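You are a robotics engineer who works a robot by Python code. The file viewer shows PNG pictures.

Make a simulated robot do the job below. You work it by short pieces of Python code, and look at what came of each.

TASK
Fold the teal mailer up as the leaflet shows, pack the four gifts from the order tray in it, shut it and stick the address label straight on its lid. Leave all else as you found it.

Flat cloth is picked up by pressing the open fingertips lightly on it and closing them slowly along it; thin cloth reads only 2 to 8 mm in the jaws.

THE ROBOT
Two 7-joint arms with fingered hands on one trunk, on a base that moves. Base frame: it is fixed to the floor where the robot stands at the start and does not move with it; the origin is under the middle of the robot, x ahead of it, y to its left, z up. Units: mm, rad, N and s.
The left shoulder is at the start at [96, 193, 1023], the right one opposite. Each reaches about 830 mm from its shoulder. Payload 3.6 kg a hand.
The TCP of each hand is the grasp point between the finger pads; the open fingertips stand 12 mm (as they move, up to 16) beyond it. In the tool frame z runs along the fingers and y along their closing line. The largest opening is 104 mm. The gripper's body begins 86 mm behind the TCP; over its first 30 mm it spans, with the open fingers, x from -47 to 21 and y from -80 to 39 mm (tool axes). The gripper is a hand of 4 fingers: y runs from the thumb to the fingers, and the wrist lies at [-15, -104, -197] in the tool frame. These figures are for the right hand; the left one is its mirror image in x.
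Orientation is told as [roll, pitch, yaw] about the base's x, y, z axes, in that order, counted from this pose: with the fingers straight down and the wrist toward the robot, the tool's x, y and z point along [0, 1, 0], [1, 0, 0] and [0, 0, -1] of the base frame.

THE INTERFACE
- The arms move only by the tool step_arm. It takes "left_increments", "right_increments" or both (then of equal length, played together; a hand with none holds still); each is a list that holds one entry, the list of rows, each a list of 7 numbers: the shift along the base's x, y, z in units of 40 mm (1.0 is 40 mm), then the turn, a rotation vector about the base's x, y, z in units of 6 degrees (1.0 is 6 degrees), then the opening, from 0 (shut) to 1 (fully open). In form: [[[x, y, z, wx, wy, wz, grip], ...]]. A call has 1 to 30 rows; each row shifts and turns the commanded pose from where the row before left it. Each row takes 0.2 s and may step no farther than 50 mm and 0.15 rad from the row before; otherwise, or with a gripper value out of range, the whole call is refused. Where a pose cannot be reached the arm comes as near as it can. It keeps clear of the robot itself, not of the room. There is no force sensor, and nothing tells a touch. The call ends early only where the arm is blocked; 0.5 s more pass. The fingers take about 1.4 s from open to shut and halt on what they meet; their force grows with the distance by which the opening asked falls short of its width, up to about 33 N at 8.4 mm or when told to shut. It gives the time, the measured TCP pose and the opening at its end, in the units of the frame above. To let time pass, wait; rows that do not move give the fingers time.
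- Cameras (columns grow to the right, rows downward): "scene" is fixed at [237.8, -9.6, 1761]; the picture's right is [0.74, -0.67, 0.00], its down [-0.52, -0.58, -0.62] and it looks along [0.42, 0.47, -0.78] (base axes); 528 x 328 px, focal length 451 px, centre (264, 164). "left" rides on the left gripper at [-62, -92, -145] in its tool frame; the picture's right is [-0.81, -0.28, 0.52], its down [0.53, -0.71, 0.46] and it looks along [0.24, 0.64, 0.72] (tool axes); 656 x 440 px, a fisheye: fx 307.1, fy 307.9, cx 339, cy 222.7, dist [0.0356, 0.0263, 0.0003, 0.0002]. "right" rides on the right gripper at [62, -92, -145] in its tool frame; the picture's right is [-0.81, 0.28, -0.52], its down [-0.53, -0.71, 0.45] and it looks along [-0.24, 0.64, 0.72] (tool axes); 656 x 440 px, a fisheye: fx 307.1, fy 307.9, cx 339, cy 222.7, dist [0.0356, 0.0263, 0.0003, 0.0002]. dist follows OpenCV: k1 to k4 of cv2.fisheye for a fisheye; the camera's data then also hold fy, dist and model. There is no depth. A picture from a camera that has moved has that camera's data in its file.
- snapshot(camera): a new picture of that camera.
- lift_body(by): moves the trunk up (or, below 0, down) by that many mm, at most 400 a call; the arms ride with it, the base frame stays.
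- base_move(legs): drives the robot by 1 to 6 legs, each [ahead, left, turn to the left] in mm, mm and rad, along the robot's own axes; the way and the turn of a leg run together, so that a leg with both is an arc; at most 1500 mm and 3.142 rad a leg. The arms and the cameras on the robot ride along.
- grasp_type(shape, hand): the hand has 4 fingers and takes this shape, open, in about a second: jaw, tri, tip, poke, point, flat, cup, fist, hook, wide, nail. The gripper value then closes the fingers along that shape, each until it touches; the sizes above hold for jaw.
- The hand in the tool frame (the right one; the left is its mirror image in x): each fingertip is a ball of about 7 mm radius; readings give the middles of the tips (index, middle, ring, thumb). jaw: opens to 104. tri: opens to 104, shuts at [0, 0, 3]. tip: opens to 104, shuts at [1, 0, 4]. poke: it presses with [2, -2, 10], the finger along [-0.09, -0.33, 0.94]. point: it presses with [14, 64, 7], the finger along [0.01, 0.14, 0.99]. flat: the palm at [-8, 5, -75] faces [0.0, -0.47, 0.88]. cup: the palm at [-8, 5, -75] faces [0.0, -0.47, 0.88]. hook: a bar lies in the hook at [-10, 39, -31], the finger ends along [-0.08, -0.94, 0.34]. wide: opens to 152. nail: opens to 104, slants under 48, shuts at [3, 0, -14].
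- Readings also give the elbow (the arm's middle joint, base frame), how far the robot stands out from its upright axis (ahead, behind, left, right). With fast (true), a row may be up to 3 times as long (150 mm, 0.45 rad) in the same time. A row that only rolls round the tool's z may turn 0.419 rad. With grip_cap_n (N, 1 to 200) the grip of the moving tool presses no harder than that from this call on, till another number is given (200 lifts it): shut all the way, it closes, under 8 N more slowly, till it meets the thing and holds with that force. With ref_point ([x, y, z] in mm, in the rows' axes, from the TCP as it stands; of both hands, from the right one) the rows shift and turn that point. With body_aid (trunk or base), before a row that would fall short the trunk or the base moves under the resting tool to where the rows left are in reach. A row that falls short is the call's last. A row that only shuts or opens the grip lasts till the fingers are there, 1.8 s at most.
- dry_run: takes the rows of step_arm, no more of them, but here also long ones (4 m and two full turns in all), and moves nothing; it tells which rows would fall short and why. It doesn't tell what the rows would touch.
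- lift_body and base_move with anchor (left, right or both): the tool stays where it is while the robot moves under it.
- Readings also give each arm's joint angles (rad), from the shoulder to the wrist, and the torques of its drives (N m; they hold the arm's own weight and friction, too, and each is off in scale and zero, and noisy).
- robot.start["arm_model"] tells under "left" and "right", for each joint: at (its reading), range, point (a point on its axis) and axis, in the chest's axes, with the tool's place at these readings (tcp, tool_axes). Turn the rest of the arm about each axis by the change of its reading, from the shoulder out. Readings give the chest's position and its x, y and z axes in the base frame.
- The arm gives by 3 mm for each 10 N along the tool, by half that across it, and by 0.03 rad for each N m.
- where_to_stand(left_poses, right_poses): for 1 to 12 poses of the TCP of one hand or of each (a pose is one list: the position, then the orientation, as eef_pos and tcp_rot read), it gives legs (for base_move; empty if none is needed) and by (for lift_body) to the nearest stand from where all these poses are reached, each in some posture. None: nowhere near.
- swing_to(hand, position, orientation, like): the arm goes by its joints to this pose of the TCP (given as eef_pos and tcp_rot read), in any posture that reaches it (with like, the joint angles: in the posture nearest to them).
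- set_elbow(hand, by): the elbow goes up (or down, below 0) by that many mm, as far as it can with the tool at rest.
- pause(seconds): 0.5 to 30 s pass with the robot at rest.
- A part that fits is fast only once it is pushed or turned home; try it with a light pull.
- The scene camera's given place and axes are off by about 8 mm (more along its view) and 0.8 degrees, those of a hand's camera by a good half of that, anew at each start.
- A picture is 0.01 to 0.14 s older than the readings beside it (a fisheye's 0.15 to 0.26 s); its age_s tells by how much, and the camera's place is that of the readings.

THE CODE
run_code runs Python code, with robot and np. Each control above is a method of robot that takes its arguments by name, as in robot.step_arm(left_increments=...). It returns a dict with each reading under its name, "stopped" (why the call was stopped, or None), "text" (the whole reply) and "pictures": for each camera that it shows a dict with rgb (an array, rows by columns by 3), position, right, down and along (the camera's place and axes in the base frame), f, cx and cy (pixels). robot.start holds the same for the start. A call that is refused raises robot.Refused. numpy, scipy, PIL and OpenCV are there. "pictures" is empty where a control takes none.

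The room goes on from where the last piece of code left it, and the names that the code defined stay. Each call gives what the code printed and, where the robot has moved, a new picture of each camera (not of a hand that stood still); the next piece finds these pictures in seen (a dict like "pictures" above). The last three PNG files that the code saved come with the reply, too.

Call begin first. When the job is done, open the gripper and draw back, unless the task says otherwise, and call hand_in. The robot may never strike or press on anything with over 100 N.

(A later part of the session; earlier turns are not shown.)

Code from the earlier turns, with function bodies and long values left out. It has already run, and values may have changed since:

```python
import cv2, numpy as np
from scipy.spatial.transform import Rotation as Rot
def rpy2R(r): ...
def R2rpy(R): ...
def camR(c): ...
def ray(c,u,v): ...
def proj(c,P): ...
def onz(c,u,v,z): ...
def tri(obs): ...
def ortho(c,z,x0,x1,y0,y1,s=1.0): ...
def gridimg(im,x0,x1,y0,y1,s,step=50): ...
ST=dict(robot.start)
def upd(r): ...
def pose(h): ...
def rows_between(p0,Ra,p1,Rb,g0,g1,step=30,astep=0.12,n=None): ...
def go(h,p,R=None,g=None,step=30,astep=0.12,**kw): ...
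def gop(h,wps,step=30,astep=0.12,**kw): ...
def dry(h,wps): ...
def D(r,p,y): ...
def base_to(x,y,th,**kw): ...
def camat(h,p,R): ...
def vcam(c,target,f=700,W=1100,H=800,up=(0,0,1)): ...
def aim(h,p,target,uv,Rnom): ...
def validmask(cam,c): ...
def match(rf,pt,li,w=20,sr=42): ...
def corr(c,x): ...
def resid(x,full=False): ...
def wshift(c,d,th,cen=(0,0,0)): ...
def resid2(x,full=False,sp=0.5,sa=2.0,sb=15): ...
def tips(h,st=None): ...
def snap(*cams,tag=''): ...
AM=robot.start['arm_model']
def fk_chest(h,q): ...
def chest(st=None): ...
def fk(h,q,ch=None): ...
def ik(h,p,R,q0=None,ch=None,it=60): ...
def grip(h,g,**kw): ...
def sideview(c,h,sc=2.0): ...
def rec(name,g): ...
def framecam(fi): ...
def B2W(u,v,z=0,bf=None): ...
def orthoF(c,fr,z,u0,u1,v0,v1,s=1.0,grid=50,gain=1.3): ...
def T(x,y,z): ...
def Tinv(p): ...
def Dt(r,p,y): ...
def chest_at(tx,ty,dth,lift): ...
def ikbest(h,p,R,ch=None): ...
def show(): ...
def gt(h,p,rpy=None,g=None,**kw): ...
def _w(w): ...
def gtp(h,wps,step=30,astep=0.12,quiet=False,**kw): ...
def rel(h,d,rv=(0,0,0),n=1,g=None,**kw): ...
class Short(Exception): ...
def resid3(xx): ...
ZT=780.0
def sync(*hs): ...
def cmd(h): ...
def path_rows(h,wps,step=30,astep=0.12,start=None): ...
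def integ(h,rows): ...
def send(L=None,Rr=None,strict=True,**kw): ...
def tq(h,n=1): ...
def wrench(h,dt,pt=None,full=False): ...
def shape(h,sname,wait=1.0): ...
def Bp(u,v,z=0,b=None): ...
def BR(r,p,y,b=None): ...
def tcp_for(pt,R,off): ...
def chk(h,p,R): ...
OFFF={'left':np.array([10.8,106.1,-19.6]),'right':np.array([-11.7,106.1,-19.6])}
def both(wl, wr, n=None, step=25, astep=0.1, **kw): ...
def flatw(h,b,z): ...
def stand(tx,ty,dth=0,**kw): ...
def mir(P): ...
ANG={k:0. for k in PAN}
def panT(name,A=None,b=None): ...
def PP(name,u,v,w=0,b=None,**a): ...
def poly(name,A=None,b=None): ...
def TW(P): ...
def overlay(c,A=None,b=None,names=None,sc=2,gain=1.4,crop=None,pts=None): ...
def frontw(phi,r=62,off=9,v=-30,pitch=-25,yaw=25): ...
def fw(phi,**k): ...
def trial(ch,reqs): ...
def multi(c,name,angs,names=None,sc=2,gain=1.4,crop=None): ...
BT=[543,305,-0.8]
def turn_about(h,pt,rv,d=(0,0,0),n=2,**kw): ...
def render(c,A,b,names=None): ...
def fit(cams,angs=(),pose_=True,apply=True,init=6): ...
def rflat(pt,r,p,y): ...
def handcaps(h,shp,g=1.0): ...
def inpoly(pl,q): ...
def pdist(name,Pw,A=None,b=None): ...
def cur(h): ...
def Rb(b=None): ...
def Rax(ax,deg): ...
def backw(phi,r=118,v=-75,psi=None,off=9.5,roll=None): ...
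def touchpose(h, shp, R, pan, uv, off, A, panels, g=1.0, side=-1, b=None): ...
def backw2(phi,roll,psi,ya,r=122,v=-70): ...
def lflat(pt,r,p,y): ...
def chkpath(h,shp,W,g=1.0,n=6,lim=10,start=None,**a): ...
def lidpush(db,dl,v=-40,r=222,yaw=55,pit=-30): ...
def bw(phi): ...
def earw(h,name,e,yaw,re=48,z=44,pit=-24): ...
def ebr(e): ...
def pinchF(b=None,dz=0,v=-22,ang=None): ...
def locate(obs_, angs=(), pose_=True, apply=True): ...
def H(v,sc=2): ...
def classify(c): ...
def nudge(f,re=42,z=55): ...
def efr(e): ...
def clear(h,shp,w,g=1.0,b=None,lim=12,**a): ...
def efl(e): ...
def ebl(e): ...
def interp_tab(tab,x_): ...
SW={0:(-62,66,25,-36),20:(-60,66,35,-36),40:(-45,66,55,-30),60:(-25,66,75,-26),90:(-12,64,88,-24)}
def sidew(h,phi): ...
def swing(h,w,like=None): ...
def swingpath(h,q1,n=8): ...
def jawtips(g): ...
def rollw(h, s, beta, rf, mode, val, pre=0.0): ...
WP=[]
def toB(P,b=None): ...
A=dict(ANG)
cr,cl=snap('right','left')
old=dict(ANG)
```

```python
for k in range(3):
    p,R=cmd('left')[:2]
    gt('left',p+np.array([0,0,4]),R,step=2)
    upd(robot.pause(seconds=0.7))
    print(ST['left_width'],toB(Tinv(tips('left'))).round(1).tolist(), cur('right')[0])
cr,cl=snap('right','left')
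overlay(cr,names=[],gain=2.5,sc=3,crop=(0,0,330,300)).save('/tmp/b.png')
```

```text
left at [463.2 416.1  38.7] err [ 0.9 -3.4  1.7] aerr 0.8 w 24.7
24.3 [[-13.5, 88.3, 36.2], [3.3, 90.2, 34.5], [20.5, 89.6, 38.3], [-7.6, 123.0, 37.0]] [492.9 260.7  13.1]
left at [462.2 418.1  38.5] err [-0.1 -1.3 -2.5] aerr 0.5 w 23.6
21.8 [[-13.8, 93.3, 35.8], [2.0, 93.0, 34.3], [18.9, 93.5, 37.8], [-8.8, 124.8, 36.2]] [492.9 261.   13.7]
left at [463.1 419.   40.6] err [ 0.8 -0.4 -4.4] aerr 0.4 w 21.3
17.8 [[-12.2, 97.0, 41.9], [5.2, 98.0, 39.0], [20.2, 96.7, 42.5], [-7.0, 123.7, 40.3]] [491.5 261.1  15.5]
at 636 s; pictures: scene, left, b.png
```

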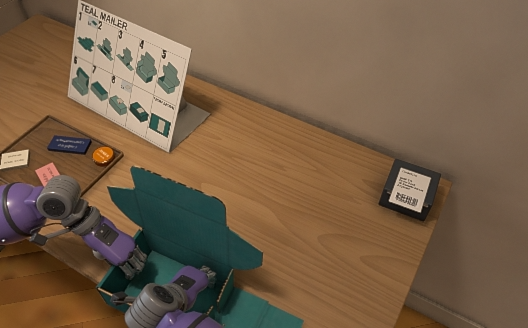

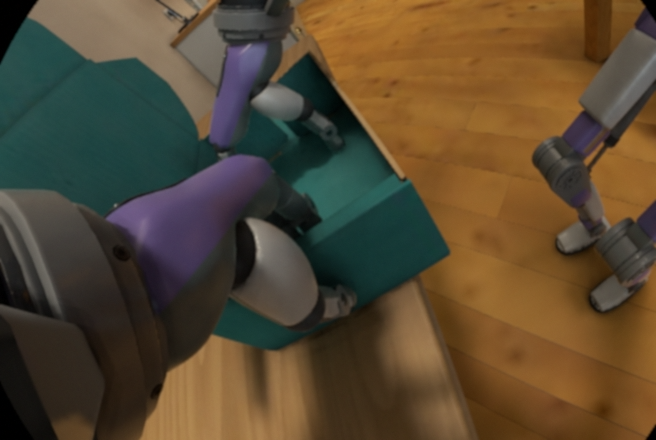

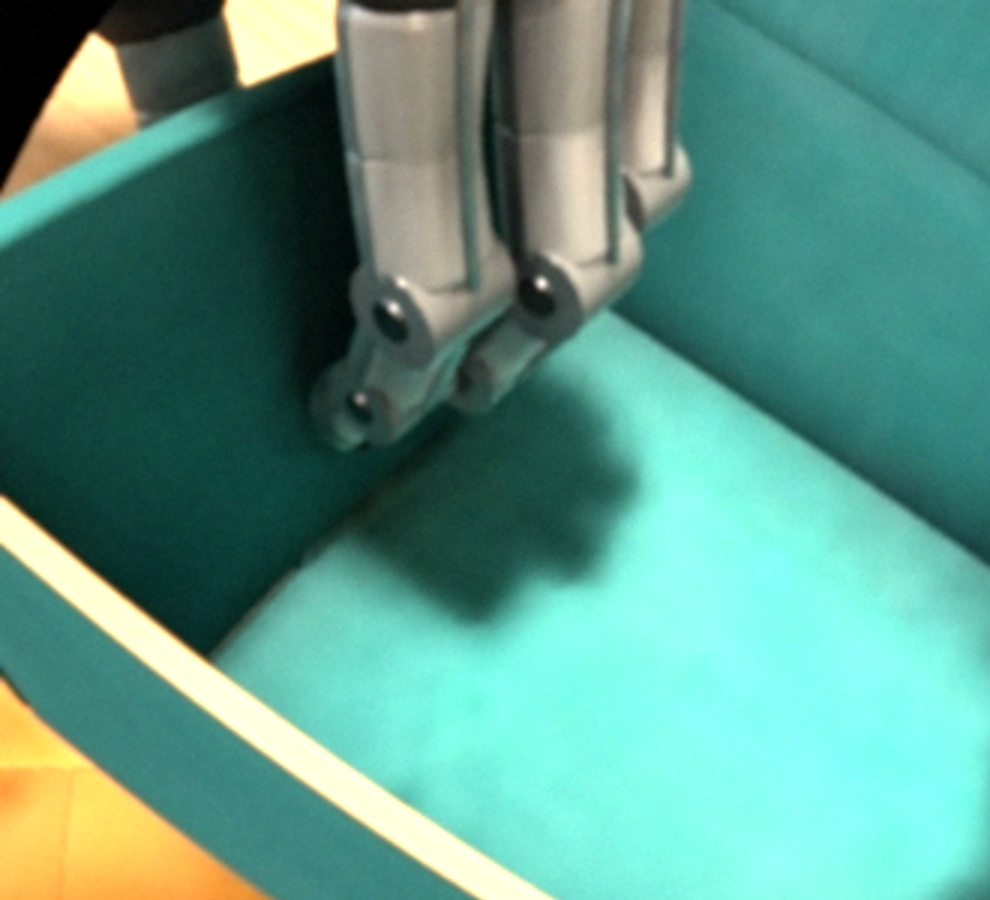

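```python
grip('left',0.0,grip_cap_n=22)
for k in range(3):
    upd(robot.pause(seconds=0.7))
    print(ST['left_width'],toB(Tinv(tips('left'))).round(1).tolist(), cur('right')[0], cur('left')[0]-cmd('left')[0])
cr,cl=snap('right','left')
overlay(cr,names=[],gain=2.5,sc=3,crop=(0,0,330,300)).save('/tmp/b.png')
```

```text
13.0 [[-11.9, 102.1, 40.9], [3.1, 103.5, 38.3], [21.3, 102.3, 43.6], [-8.6, 123.6, 40.4]] [491.6 261.2  15.7] [ 0.8  2.5 -2.4]
12.5 [[-12.2, 102.6, 41.9], [3.5, 104.4, 38.8], [21.4, 102.2, 43.7], [-8.5, 123.5, 40.5]] [491.7 261.1  15.7] [ 0.8  2.4 -2.3]
12.5 [[-12.2, 102.6, 41.9], [3.5, 104.4, 38.8], [21.4, 102.2, 43.7], [-8.5, 123.5, 40.5]] [491.7 261.1  15.7] [ 0.8  2.4 -2.3]
at 640 s; pictures: scene, left, b.png
```

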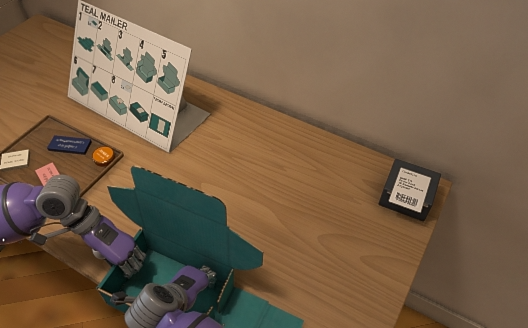

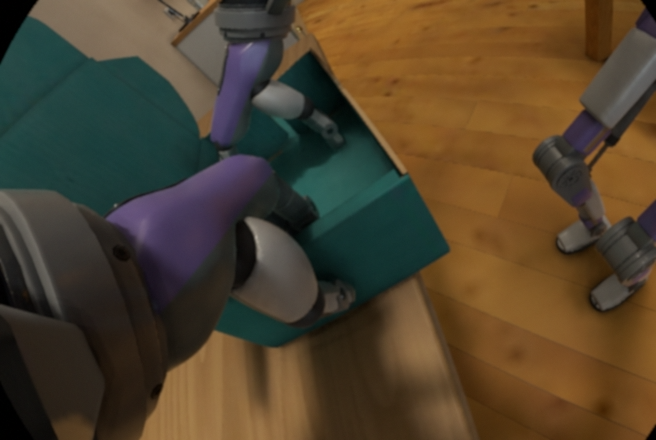

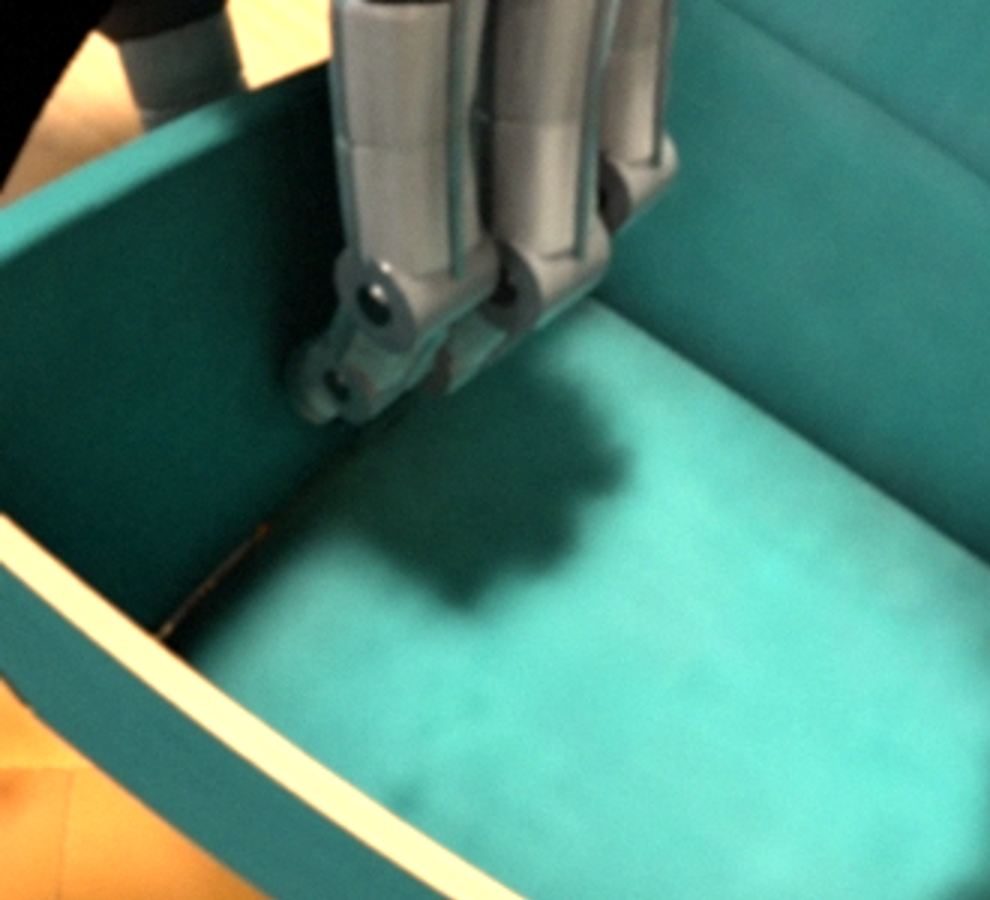

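```python
p,R=cmd('left')[:2]
gt('left',p+np.array([0,1,-10]),R,step=2)
upd(robot.pause(seconds=5))
print(ST['left_width'],toB(Tinv(tips('left'))).round(1).tolist(), cur('right')[0], cur('left')[0]-cmd('left')[0])
cr=snap('right'); overlay(cr,names=[],gain=3.0,sc=3,crop=(0,0,330,300)).save('/tmp/a.png')
grip('left',0.35)
upd(robot.pause(seconds=1.5))
print(ST['left_width'],toB(Tinv(tips('left'))).round(1).tolist())
cr,cl=snap('right','left')
overlay(cr,names=[],gain=3.0,sc=3,crop=(0,0,330,300)).save('/tmp/b.png')
```

```text
left at [462.  421.8  37.8] err [-0.3  1.4  2.8] aerr 0.3 w 11.2
11.9 [[-13.0, 102.4, 36.0], [5.2, 105.6, 34.6], [19.2, 103.4, 37.7], [-7.8, 122.0, 36.2]] [491.5 260.6  13.6] [-0.1  1.5  2.6]
38.6 [[-13.4, 91.2, 30.8], [3.6, 91.8, 30.6], [20.1, 90.3, 35.9], [-8.7, 142.8, 33.4]]
at 650 s; pictures: scene, left, a.png, b.png
```

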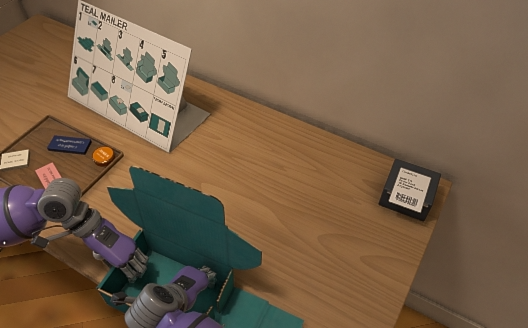

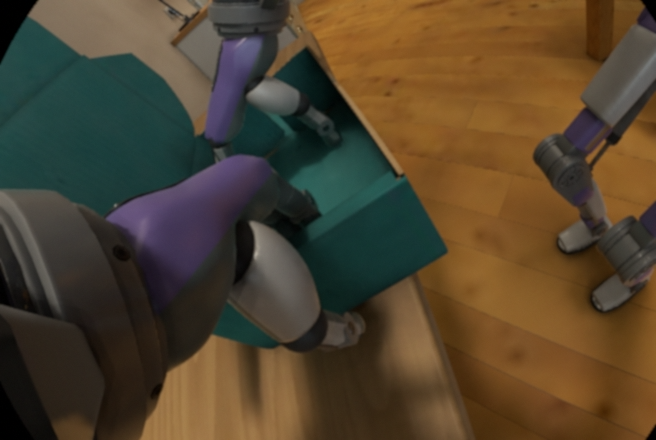

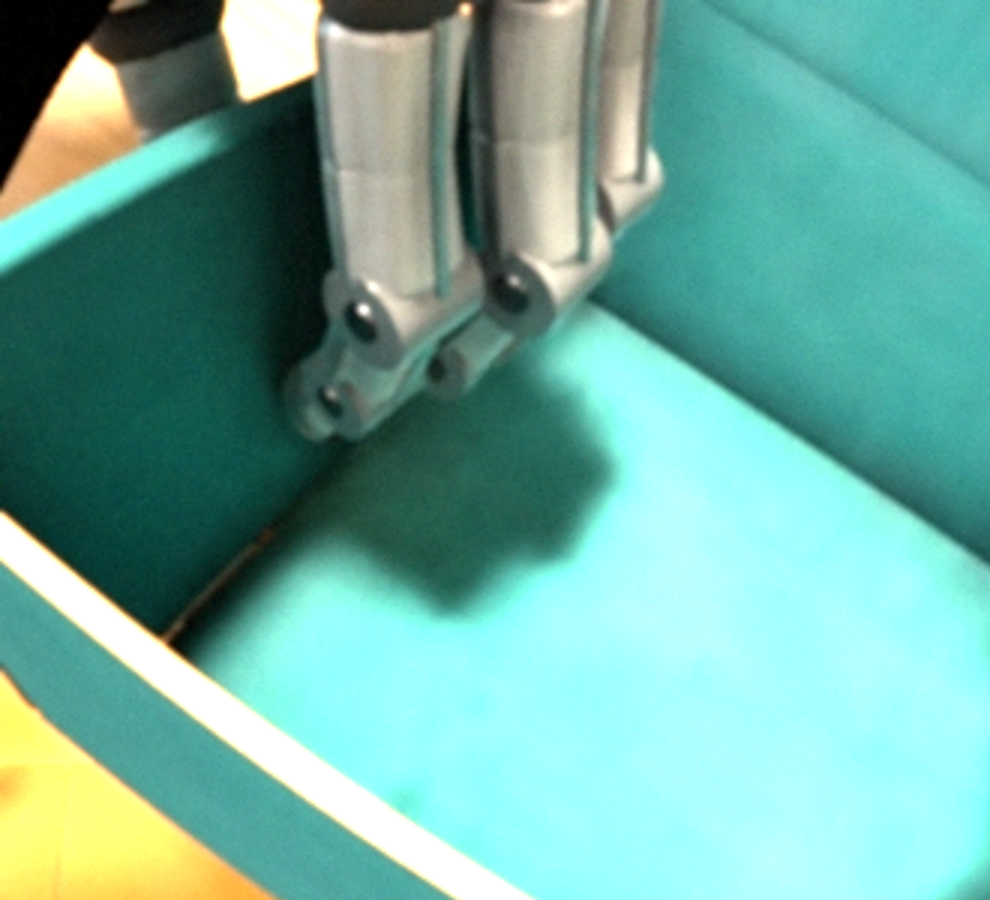

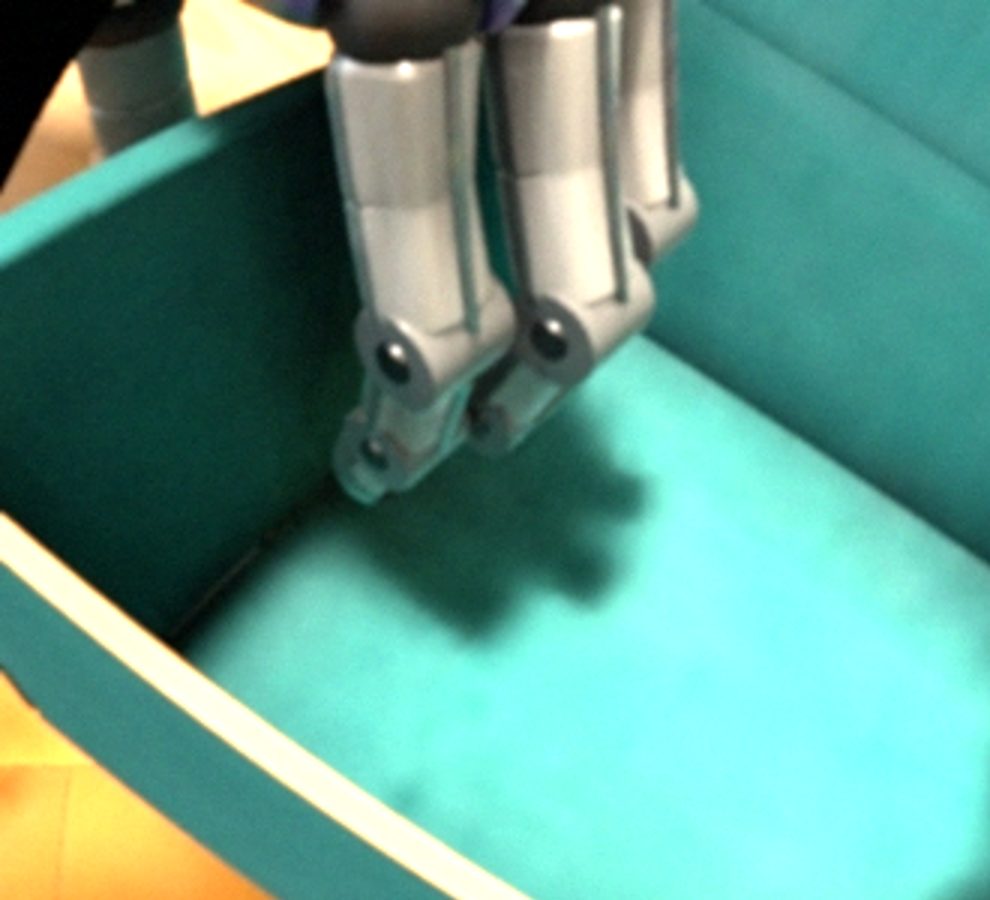

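```python
ANG.update(sL=90,pL=90,iL=90)
print(SW)
p,R=cmd('left')[:2]
gt('left',p+np.array([0,0,3]),R,step=2)
grip('left',0.0,grip_cap_n=18)
p,R=cmd('right')[:2]
gt('right',p+np.array([0,0,20]),R,step=5)
gt('right',p+np.array([-10,0,150]),R,step=20)
print(ST['right_joint angles'])
```

```text
{0: (-62, 66, 25, -36), 20: (-60, 66, 35, -36), 40: (-45, 66, 55, -30), 60: (-25, 66, 75, -26), 90: (-12, 64, 88, -24)}
left at [462.1 420.4  38.3] err [-0.2 -0.   0.3] aerr 0.1 w 38.6
right at [490.  258.   22.8] err [ 0.3 -0.4  0.8] aerr 0.3 w 82.7
right at [481.8 259.5 152.7] err [2.  1.1 0.7] aerr 0.2 w 82.8
[1.909, 0.56, -1.168, 2.222, 0.902, -1.806, 1.314]
at 656 s; pictures: scene, right, left
```

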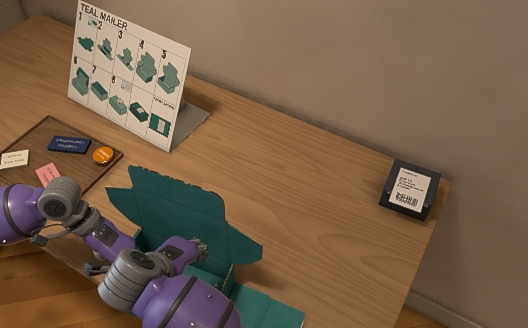

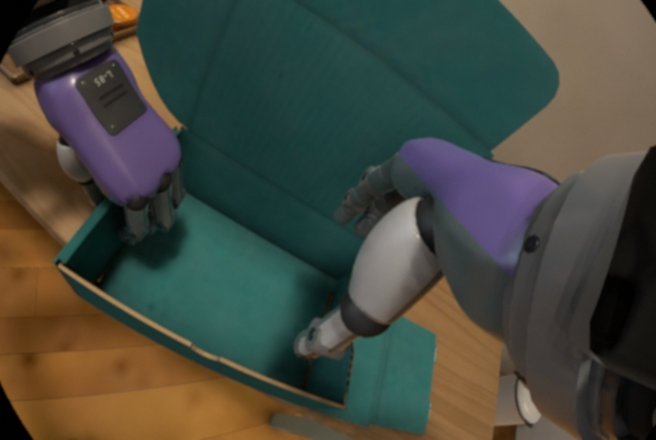

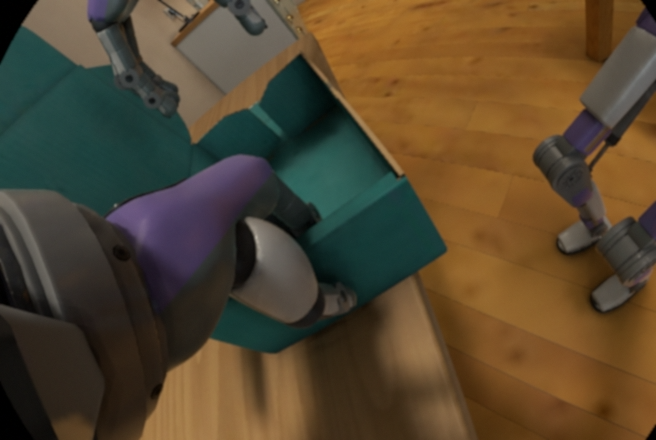

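```python
p,R=cmd('right')[:2]
gt('right',np.array([470,170,160]),R,step=20)
c0=Bp(0,0,0)
turn_about('left',c0,(0,0,-12.5),d=(0,0,0),n=4,step=5,astep=0.03)
upd(robot.pause(seconds=0.5))
BT[2]-=12.5
cs,cr=snap('scene','right')
fit([cs,cr],[],True)
overlay(cr).save('/tmp/a.png'); overlay(cs,sc=3,crop=(40,140,360,328)).save('/tmp/b.png')
```

```text
right at [469.4 170.2 160. ] err [-0.6  0.2  0. ] aerr 0.2 w 82.8
left at [489.3 421.   36.9] err [ 1.8 -1.  -1.1] aerr 0.3 w 6.2
fit [497.6 305.1   0.6] {} cost 15357 -> 1380
at 659 s; pictures: scene, right, left, a.png, b.png
```

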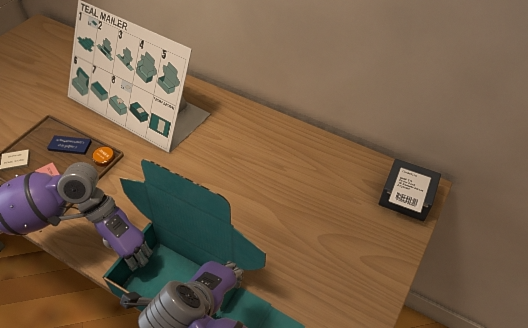

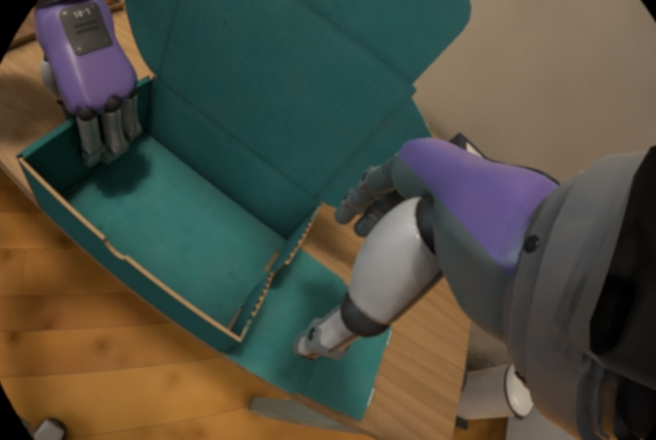

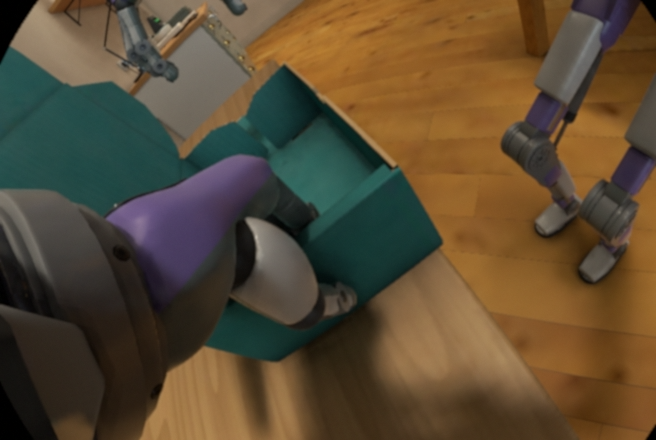

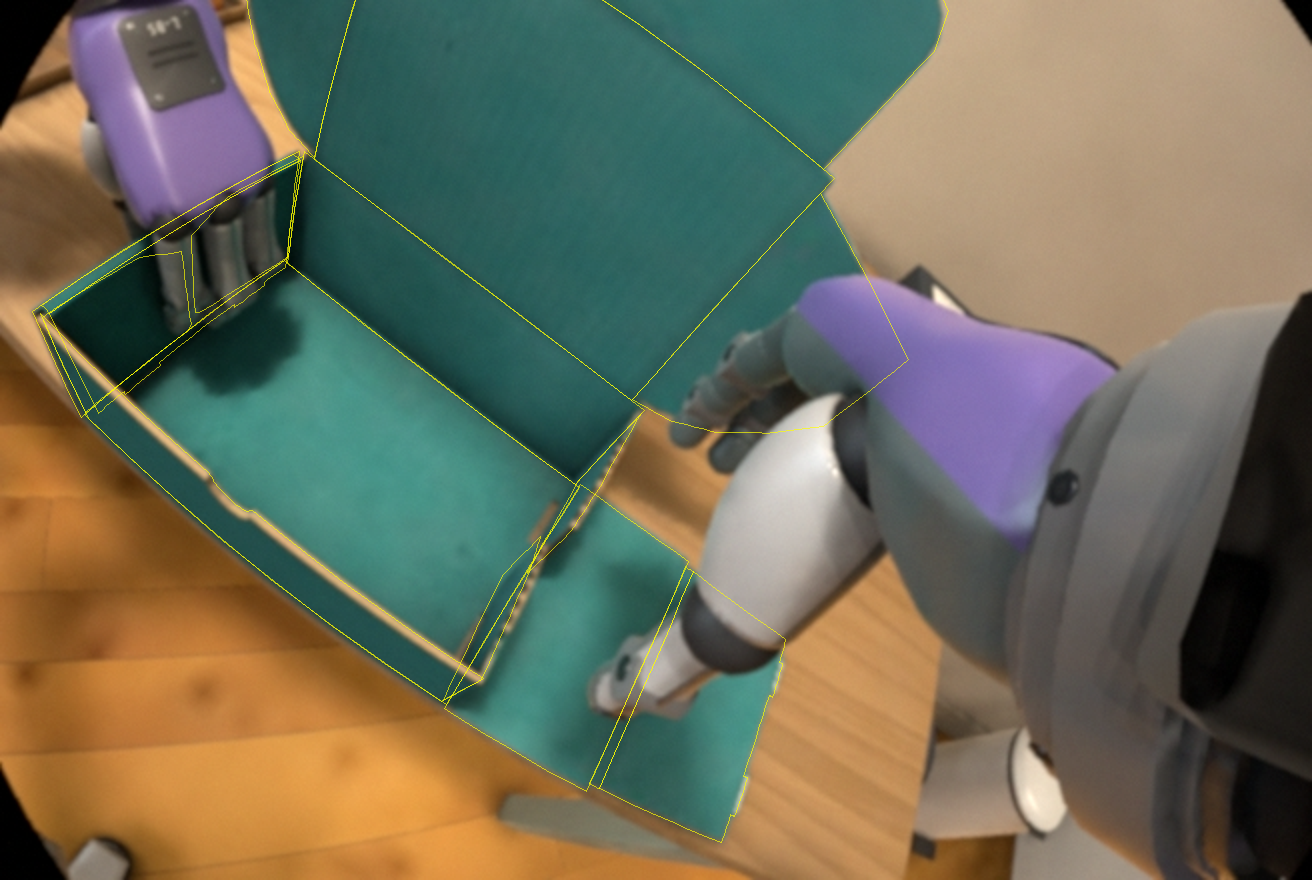

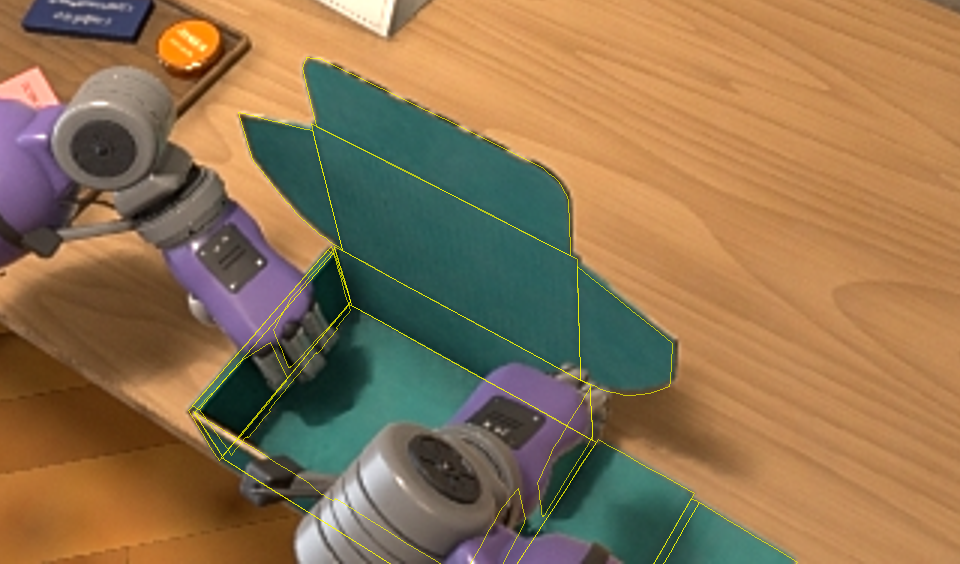

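```python
c0=Bp(-8,115,0)
turn_about('left',c0,(0,0,-7),d=(-2,0,0),n=4,step=5,astep=0.03)
upd(robot.pause(seconds=0.5))
Q=Rot.from_euler('z',-7,degrees=True).as_matrix(); cc=c0+Q@(Bp(0,0,0)-c0); BT[:]=[cc[0]-2,cc[1],BT[2]-7]
cs,cr=snap('scene','right')
fit([cs,cr],[],True)
overlay(cr).save('/tmp/a.png')
```

```text
left at [486.8 419.5  37. ] err [ 1.  -2.6 -1. ] aerr 0.3 w 4.8
fit [481.2 304.8  -7. ] {} cost 1701 -> 1460
at 662 s; pictures: scene, left, a.png
```

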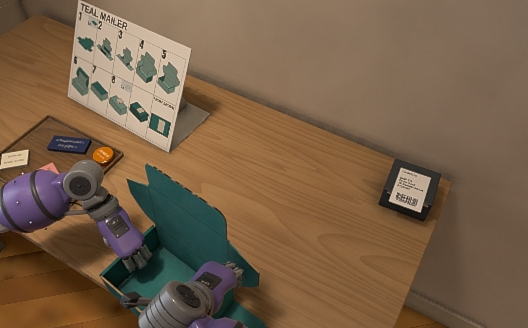

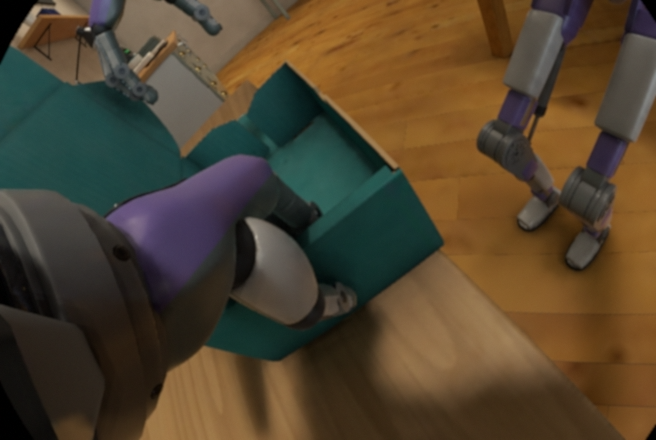

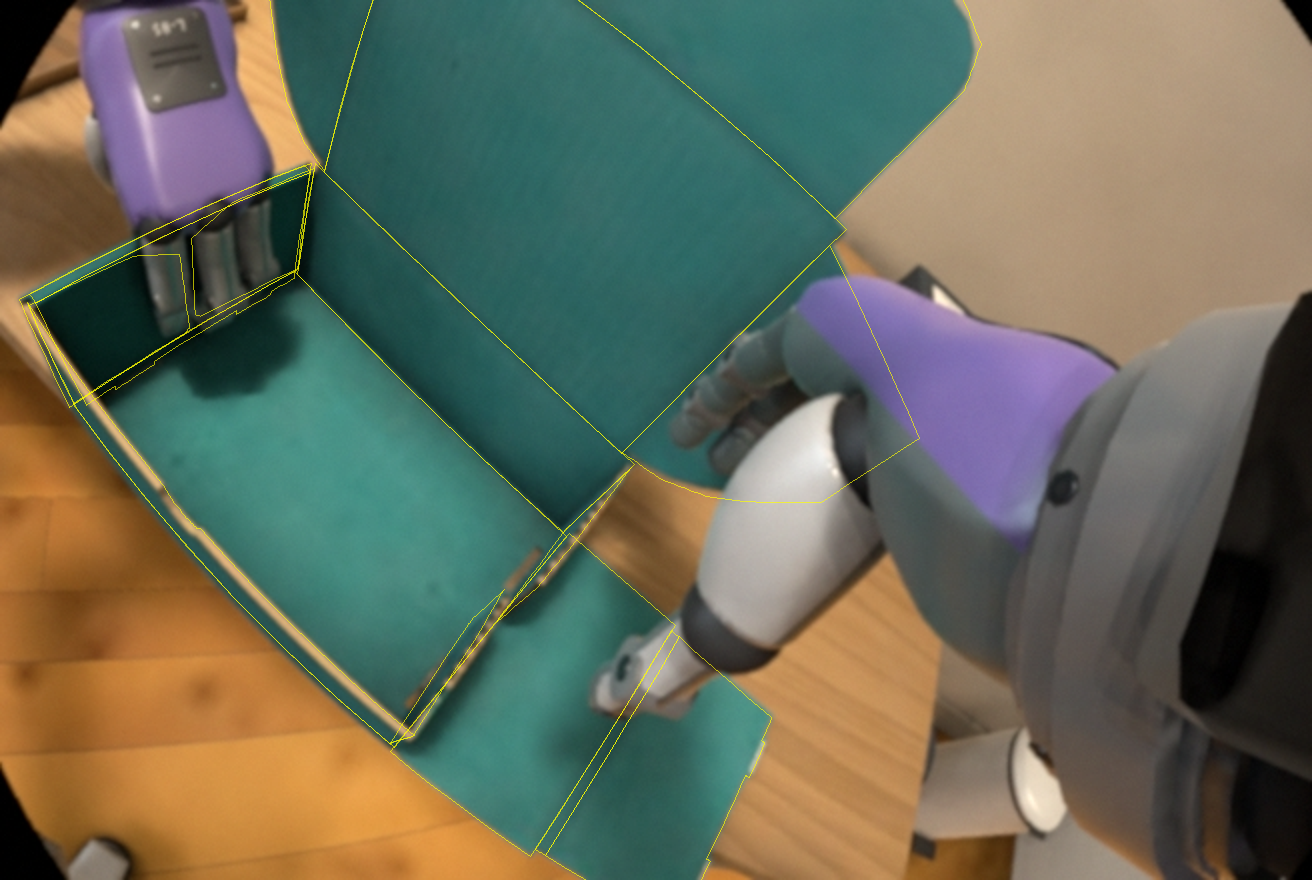

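```python
turn_about('left',Bp(-8,115,0),(0,0,4),n=2,step=5,astep=0.03)
grip('left',0.45)
p,R=cmd('left')[:2]
gt('left',p+np.array([0,0,100]),R,step=15)
cs,cr,cl=snap('scene','right','left')
fit([cs,cr],[],True)
multi(cr,'eFR',[86,91,96],sc=4,gain=1.6,crop=(150,200,350,400)).save('/tmp/a.png')
overlay(cr,names=[],gain=3.0,sc=5,crop=(0,60,200,240)).save('/tmp/b.png')
overlay(cl).save('/tmp/c.png')
```

```text
left at [486.1 422.3  38.4] err [0.4 0.3 0.4] aerr 0.4 w 4.9
left at [485.1 420.1 139.1] err [-0.5 -1.8  1.1] aerr 0.5 w 43.8
fit [480.1 306.3  -6.7] {} cost 1642 -> 1393
at 667 s; pictures: scene, left, a.png, b.png, c.png
```

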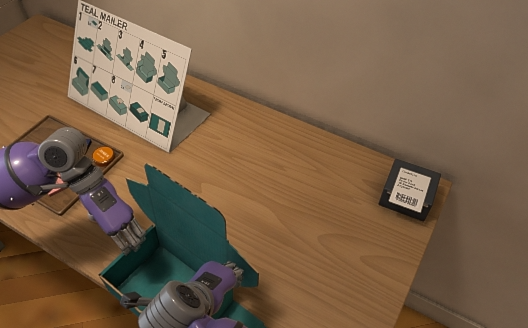

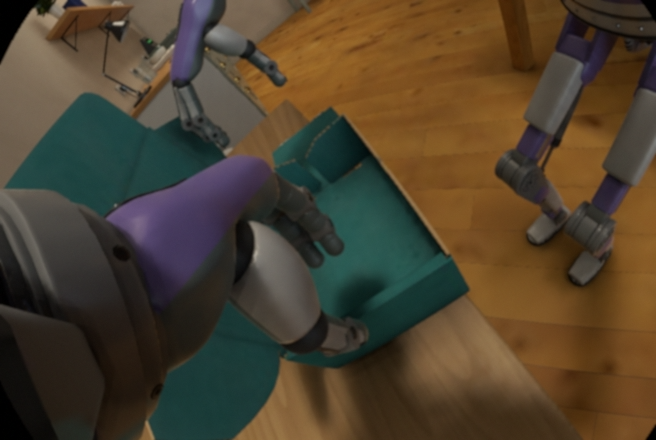

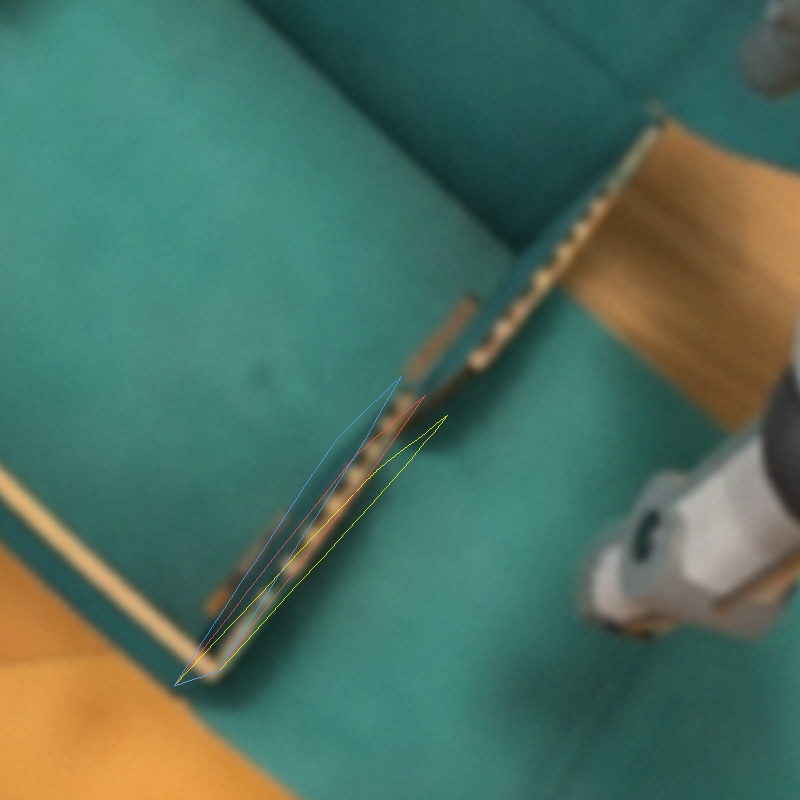

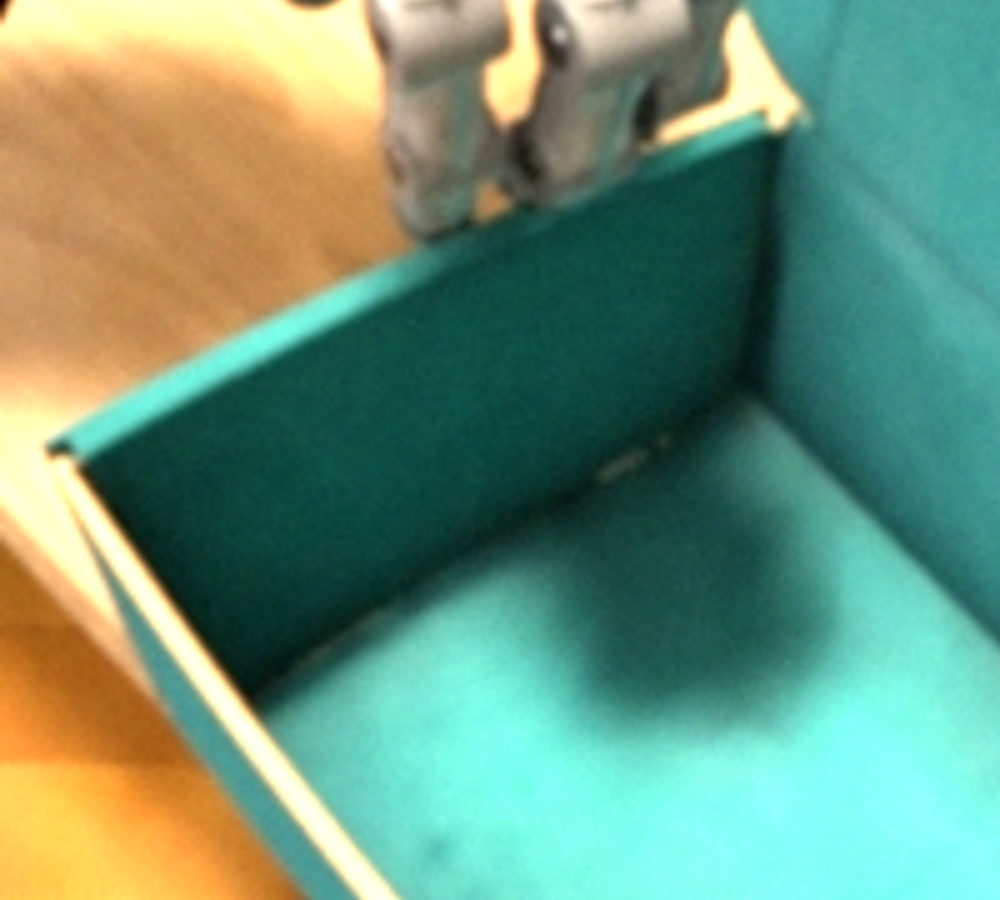

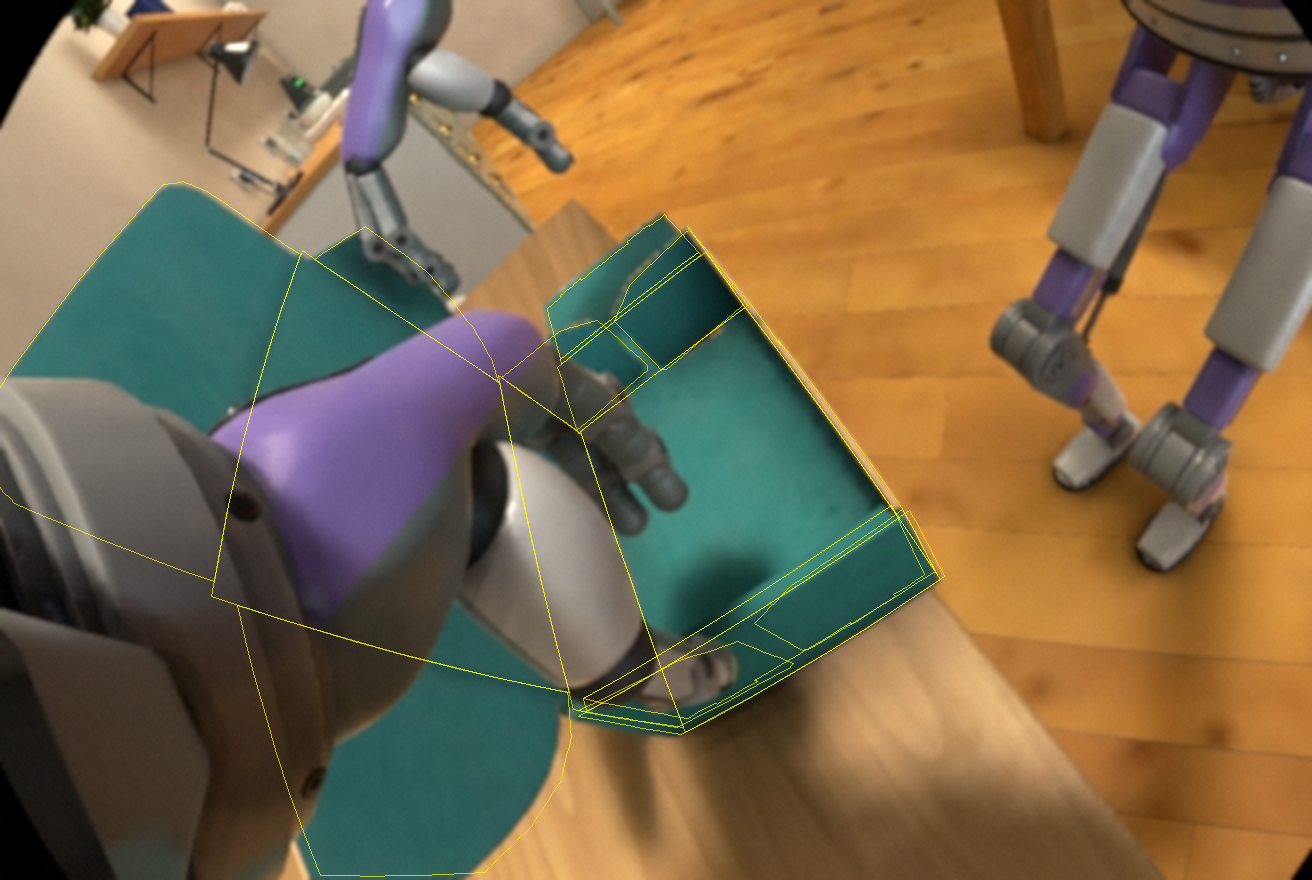

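```python
ANG['eFR']=92
def holdL(v,z,g=0.78,u=3): return (Bp(u,v,z),BR(0,0,0),g)
print(clear('left','jaw',holdL(-10,14),0.78))
WL=[(Bp(-10,60,135),BR(0,0,-40),0.78),holdL(-10,135),holdL(-10,14)]
chkpath('left','jaw',WL,0.45)
print(dry('left',[_w(w) for w in WL])[:600])
SR=[sidew('right',ph) for ph in (0,10,20,30,40,50,60,75,90)]
for ph,w in zip((0,10,20,30,40,50,60,75,90),SR):
    ww=_w(w); q,e,a,mg=ikbest('right',ww[0],ww[1])
    print(ph,w[0].round(),clear('right','flat',w,1.0,sR=ph),q.round(2),round(e),round(a),round(mg,2))
print(ST['right_joint angles'],ST['left_joint angles'])
```

```text
{'base': '0 index', 'back': '9 index', 'table': '2 index'}
  seg 2 {'back': '9 index', 'base': '0 index', 'table': '2 index'}
every row is in reach
left fingertips at the last pose, as now bent (base frame): [[414.0, 417.0, 790.0], [411.0, 433.0, 790.0], [408.0, 450.0, 794.0], [351.0, 412.0, 791.0]]
0 [323. 119. -87.] {'sR': '0 middle', 'pR': '2 ring', 'iR': '2 ring'} [-0.4  0.5 -0.   2.3 -0.2  0.   0.5] 0 0 0.25
10 [325. 112. -75.] {'sR': '0 middle', 'pR': '5 middle', 'iR': '6 ring'} [-0.4  0.6  0.   2.3 -0.2  0.   0.6] 0 0 0.24
20 [328. 106. -63.] {'sR': '0 middle', 'pR': '6 middle', 'iR': '9 middle'} [ 0.8  1.4 -1.5  2.3 -1.5 -0.8  2.2] 0 0 0.23
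30 [338.  94. -49.] {'sR': '0 index', 'pR': '7 middle', 'iR': '9 middle'} [ 1.1  1.6 -1.7  2.3 -1.6 -0.6  2.5] 0 0 0.25
40 [352.  85. -34.] {'sR': '-0 index', 'pR': '8 middle', 'iR': '11 middle'} [ 0.7  1.6 -1.1  2.2  1.1  0.4 -0.2] 0 0 0.29
50 [371.  78. -21.] {'sR': '-0 middle', 'pR': '9 middle'} [-0.3  1.9 -0.1  2.1  0.9  0.5  0.1] 0 0 0.39
60 [394.  75. -10.] {'sR': '-0 middle', 'pR': '10 middle'} [ 0.8  1.5 -0.8  2.  -0.5  0.6  1.4] 0 0 0.52
75 [411.  84.  -1.] {'sR': '-0 middle', 'pR': '12 middle'} [ 0.5  1.1 -0.1  1.9  2.1 -1.  -1.3] 0 0 0.59
90 [428.  96.   4.] {'eFR': '5 middle', 'eBR': '10 ring', 'sR': '-0 middle'} [ 0.7  1.1 -0.3  1.8  2.  -1.1 -1.3] 0 0 0.68
[1.857, 0.881, -1.058, 2.354, 1.007, -1.693, 1.18] [1.656, 0.752, -0.789, 1.754, 1.777, -1.613, -0.82]
at 667 s; pictures: scene
```

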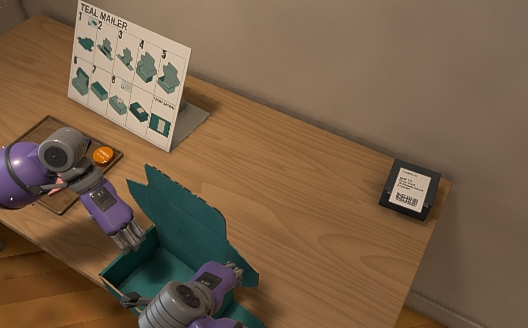

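```python
w0=SR[0]
pre1=(w0[0]+np.array([-45,-25,70]),w0[1]); pre2=(w0[0]+np.array([-45,-15,-22]),w0[1]); pre3=(w0[0]+np.array([0,0,-22]),w0[1])
q=np.array([0.0,0.8,-0.3,2.3,0,0,0.5])
for w in [pre1,pre2,pre3]+SR:
    ww=_w(w); q,e,a=ik('right',ww[0],ww[1],q); print(w[0].round(),q.round(2).tolist(),round(e),round(a), (w[0]+w[1]@OFFF['right']).round())
print(AM['right']['range'])
chkpath('right','flat',[pre2,pre3],1.0,start=pre1)
```

```text
[278.  94. -17.] [-0.69, 0.51, 0.21, 2.49, -0.07, 0.06, 0.43] 1 0 [352. 106.  61.]
[ 278.  104. -109.] [-0.48, 0.43, 0.03, 2.18, -0.13, 0.2, 0.36] 0 0 [352. 116. -31.]
[ 323.  119. -109.] [-0.32, 0.45, -0.05, 2.18, -0.13, 0.05, 0.38] 0 0 [397. 131. -31.]
[323. 119. -87.] [-0.36, 0.47, -0.02, 2.26, -0.12, 0.0, 0.39] 0 0 [397. 131.  -9.]
[325. 112. -75.] [-0.37, 0.62, 0.0, 2.28, -0.07, 0.02, 0.44] 0 0 [398. 130.   3.]
[328. 106. -63.] [-0.38, 0.75, 0.03, 2.28, -0.03, 0.05, 0.48] 0 0 [399. 131.  15.]
[338.  94. -49.] [-0.4, 1.05, 0.1, 2.27, 0.06, 0.1, 0.58] 0 0 [407. 133.  25.]
[352.  85. -34.] [-0.48, 1.33, 0.22, 2.22, 0.12, 0.2, 0.68] 0 0 [415. 138.  36.]
[371.  78. -21.] [-0.53, 1.52, 0.33, 2.12, -0.01, 0.35, 0.91] 0 0 [426. 144.  46.]
[394.  75. -10.] [-0.55, 1.71, 0.4, 2.0, -0.04, 0.52, 1.0] 0 0 [437. 152.  54.]
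[411.  84.  -1.] [-0.57, 1.85, 0.44, 1.92, 0.01, 0.6, 1.0] 0 0 [445. 166.  61.]
[428.  96.   4.] [-0.62, 1.99, 0.49, 1.83, 0.04, 0.69, 1.0] 0 0 [453. 182.  65.]
[[-1.15192, 2.96706], [-0.40143, 2.56563], [-2.56563, 2.56563], [0.03491, 2.51327], [-2.86234, 2.86234], [-2.00713, 2.00713], [-3.00197, 3.00197]]
at 667 s; pictures: none, as the robot has not moved
```

```python
gt('right',np.array([400,40,150]),D(0,-15,0),step=25)
shape('right','flat')
pre0=(np.array([290,20,-10.]),w0[1])
ww=_w(pre0); q0_,e,a=ik('right',ww[0],ww[1],np.array([-0.3,0.8,-0.2,2.3,0,0,0.5])); print(q0_.round(2),e,a, ST['right_joint angles'])
swingpath('right',q0_)
print(dry('right',[_w(w) for w in [pre0,(np.array([275,40,-109.]),w0[1]),pre2,pre3]+SR])[:900])
```

```text
MSG: ['right hand out of reach, approached as far as the arm can: row 3 (row 3: joint 4 at its end (1 is at the shoulder); short by 25.0 mm and 0.052 rad)']
Traceback (most recent call last):
  File "code124", line 1, in <module>
    gt('right',np.array([400,40,150]),D(0,-15,0),step=25)
    ~~^^^^^^^^^^^^^^^^^^^^^^^^^^^^^^^^^^^^^^^^^^^^^^^^^^^
  File "code29", line 3, in gt
    return gtp(h,[(p,rpy,g)],**kw)
  File "code29", line 9, in gtp
    r=send(rows if h=='left' else None,rows if h=='right' else None,**kw)
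  File "code32", line 38, in send
    if strict: raise Short(str(r.get('stopped'))+str(extra))
               ^^^^^^^^^^^^^^^^^^^^^^^^^^^^^^^^^^^^^^^^^^^^^
Short: None['right hand out of reach, approached as far as the arm can: row 3 (row 3: joint 4 at its end (1 is at the shoulder); short by 25.0 mm and 0.052 rad)']
at 668 s; pictures: scene, right
```

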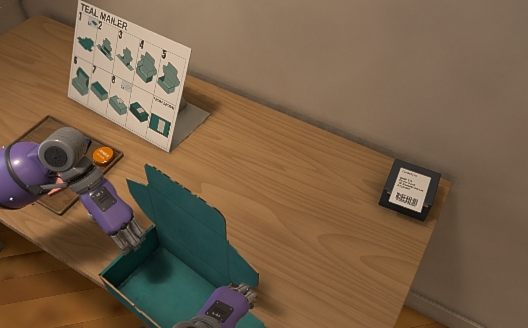

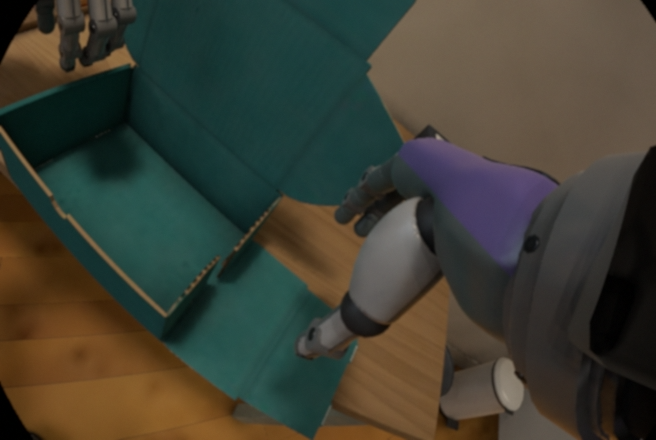

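```python
sync('right'); print(cur('right')[0])
Wr=[(np.array([470,20,150.]),D(0,-5,0)),(np.array([450,-80,100.]),D(0,-25,25))]
print(dry('right',[_w(w) for w in Wr])[:300])
gtp('right',Wr,step=25)
shape('right','flat')
pre0=(np.array([300,-20,-10.]),w0[1])
ww=_w(pre0); q0_,e,a=ik('right',ww[0],ww[1],np.array([-0.3,0.8,-0.2,2.3,0,0,0.5])); print(q0_.round(2),e,a, ST['right_joint angles'])
swingpath('right',q0_)
print(dry('right',[_w(w) for w in [pre0,(np.array([275,20,-109.]),w0[1]),pre2,pre3]+SR])[:900])
```

```text
[448.7 127.6 156.9]
every row is in reach
right fingertips at the last pose, as now bent (base frame): [[485.0, 81.0, 897.0], [495.0, 67.0, 897.0], [506.0, 54.0, 901.0], [422.0, 19.0, 858.0]]
right at [449.7 -82.8  99.9] err [-0.3 -2.8 -0.1] aerr 0.3 w 82.8
[-0.8  0.7  0.6  2.3  0.1  0.3  0.6] 0.0015247424669434394 0.0006191411040194729 [0.75, 2.049, -0.859, 2.093, 1.077, 0.346, 0.522]
    [535. -55. 162.] [  86. -181.  434.]
    [523.  42. 119.] [ 115. -198.  379.]
    [500. 108. 101.] [ 118. -206.  319.]
    [479. 140.  98.] [  96. -204.  265.]
    [461. 137.  98.] [  52. -193.  224.]
    [443. 106.  93.] [  -7. -174.  206.]
    [416.  55.  81.] [ -70. -146.  213.]
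    [374.  -8.  68.] [-128. -111.  246.]
every row is in reach
right fingertips at the last pose, as now bent (base frame): [[363.0, 285.0, 846.0], [385.0, 299.0, 846.0], [408.0, 293.0, 846.0], [341.0, 237.0, 851.0]]
at 673 s; pictures: scene, right
```

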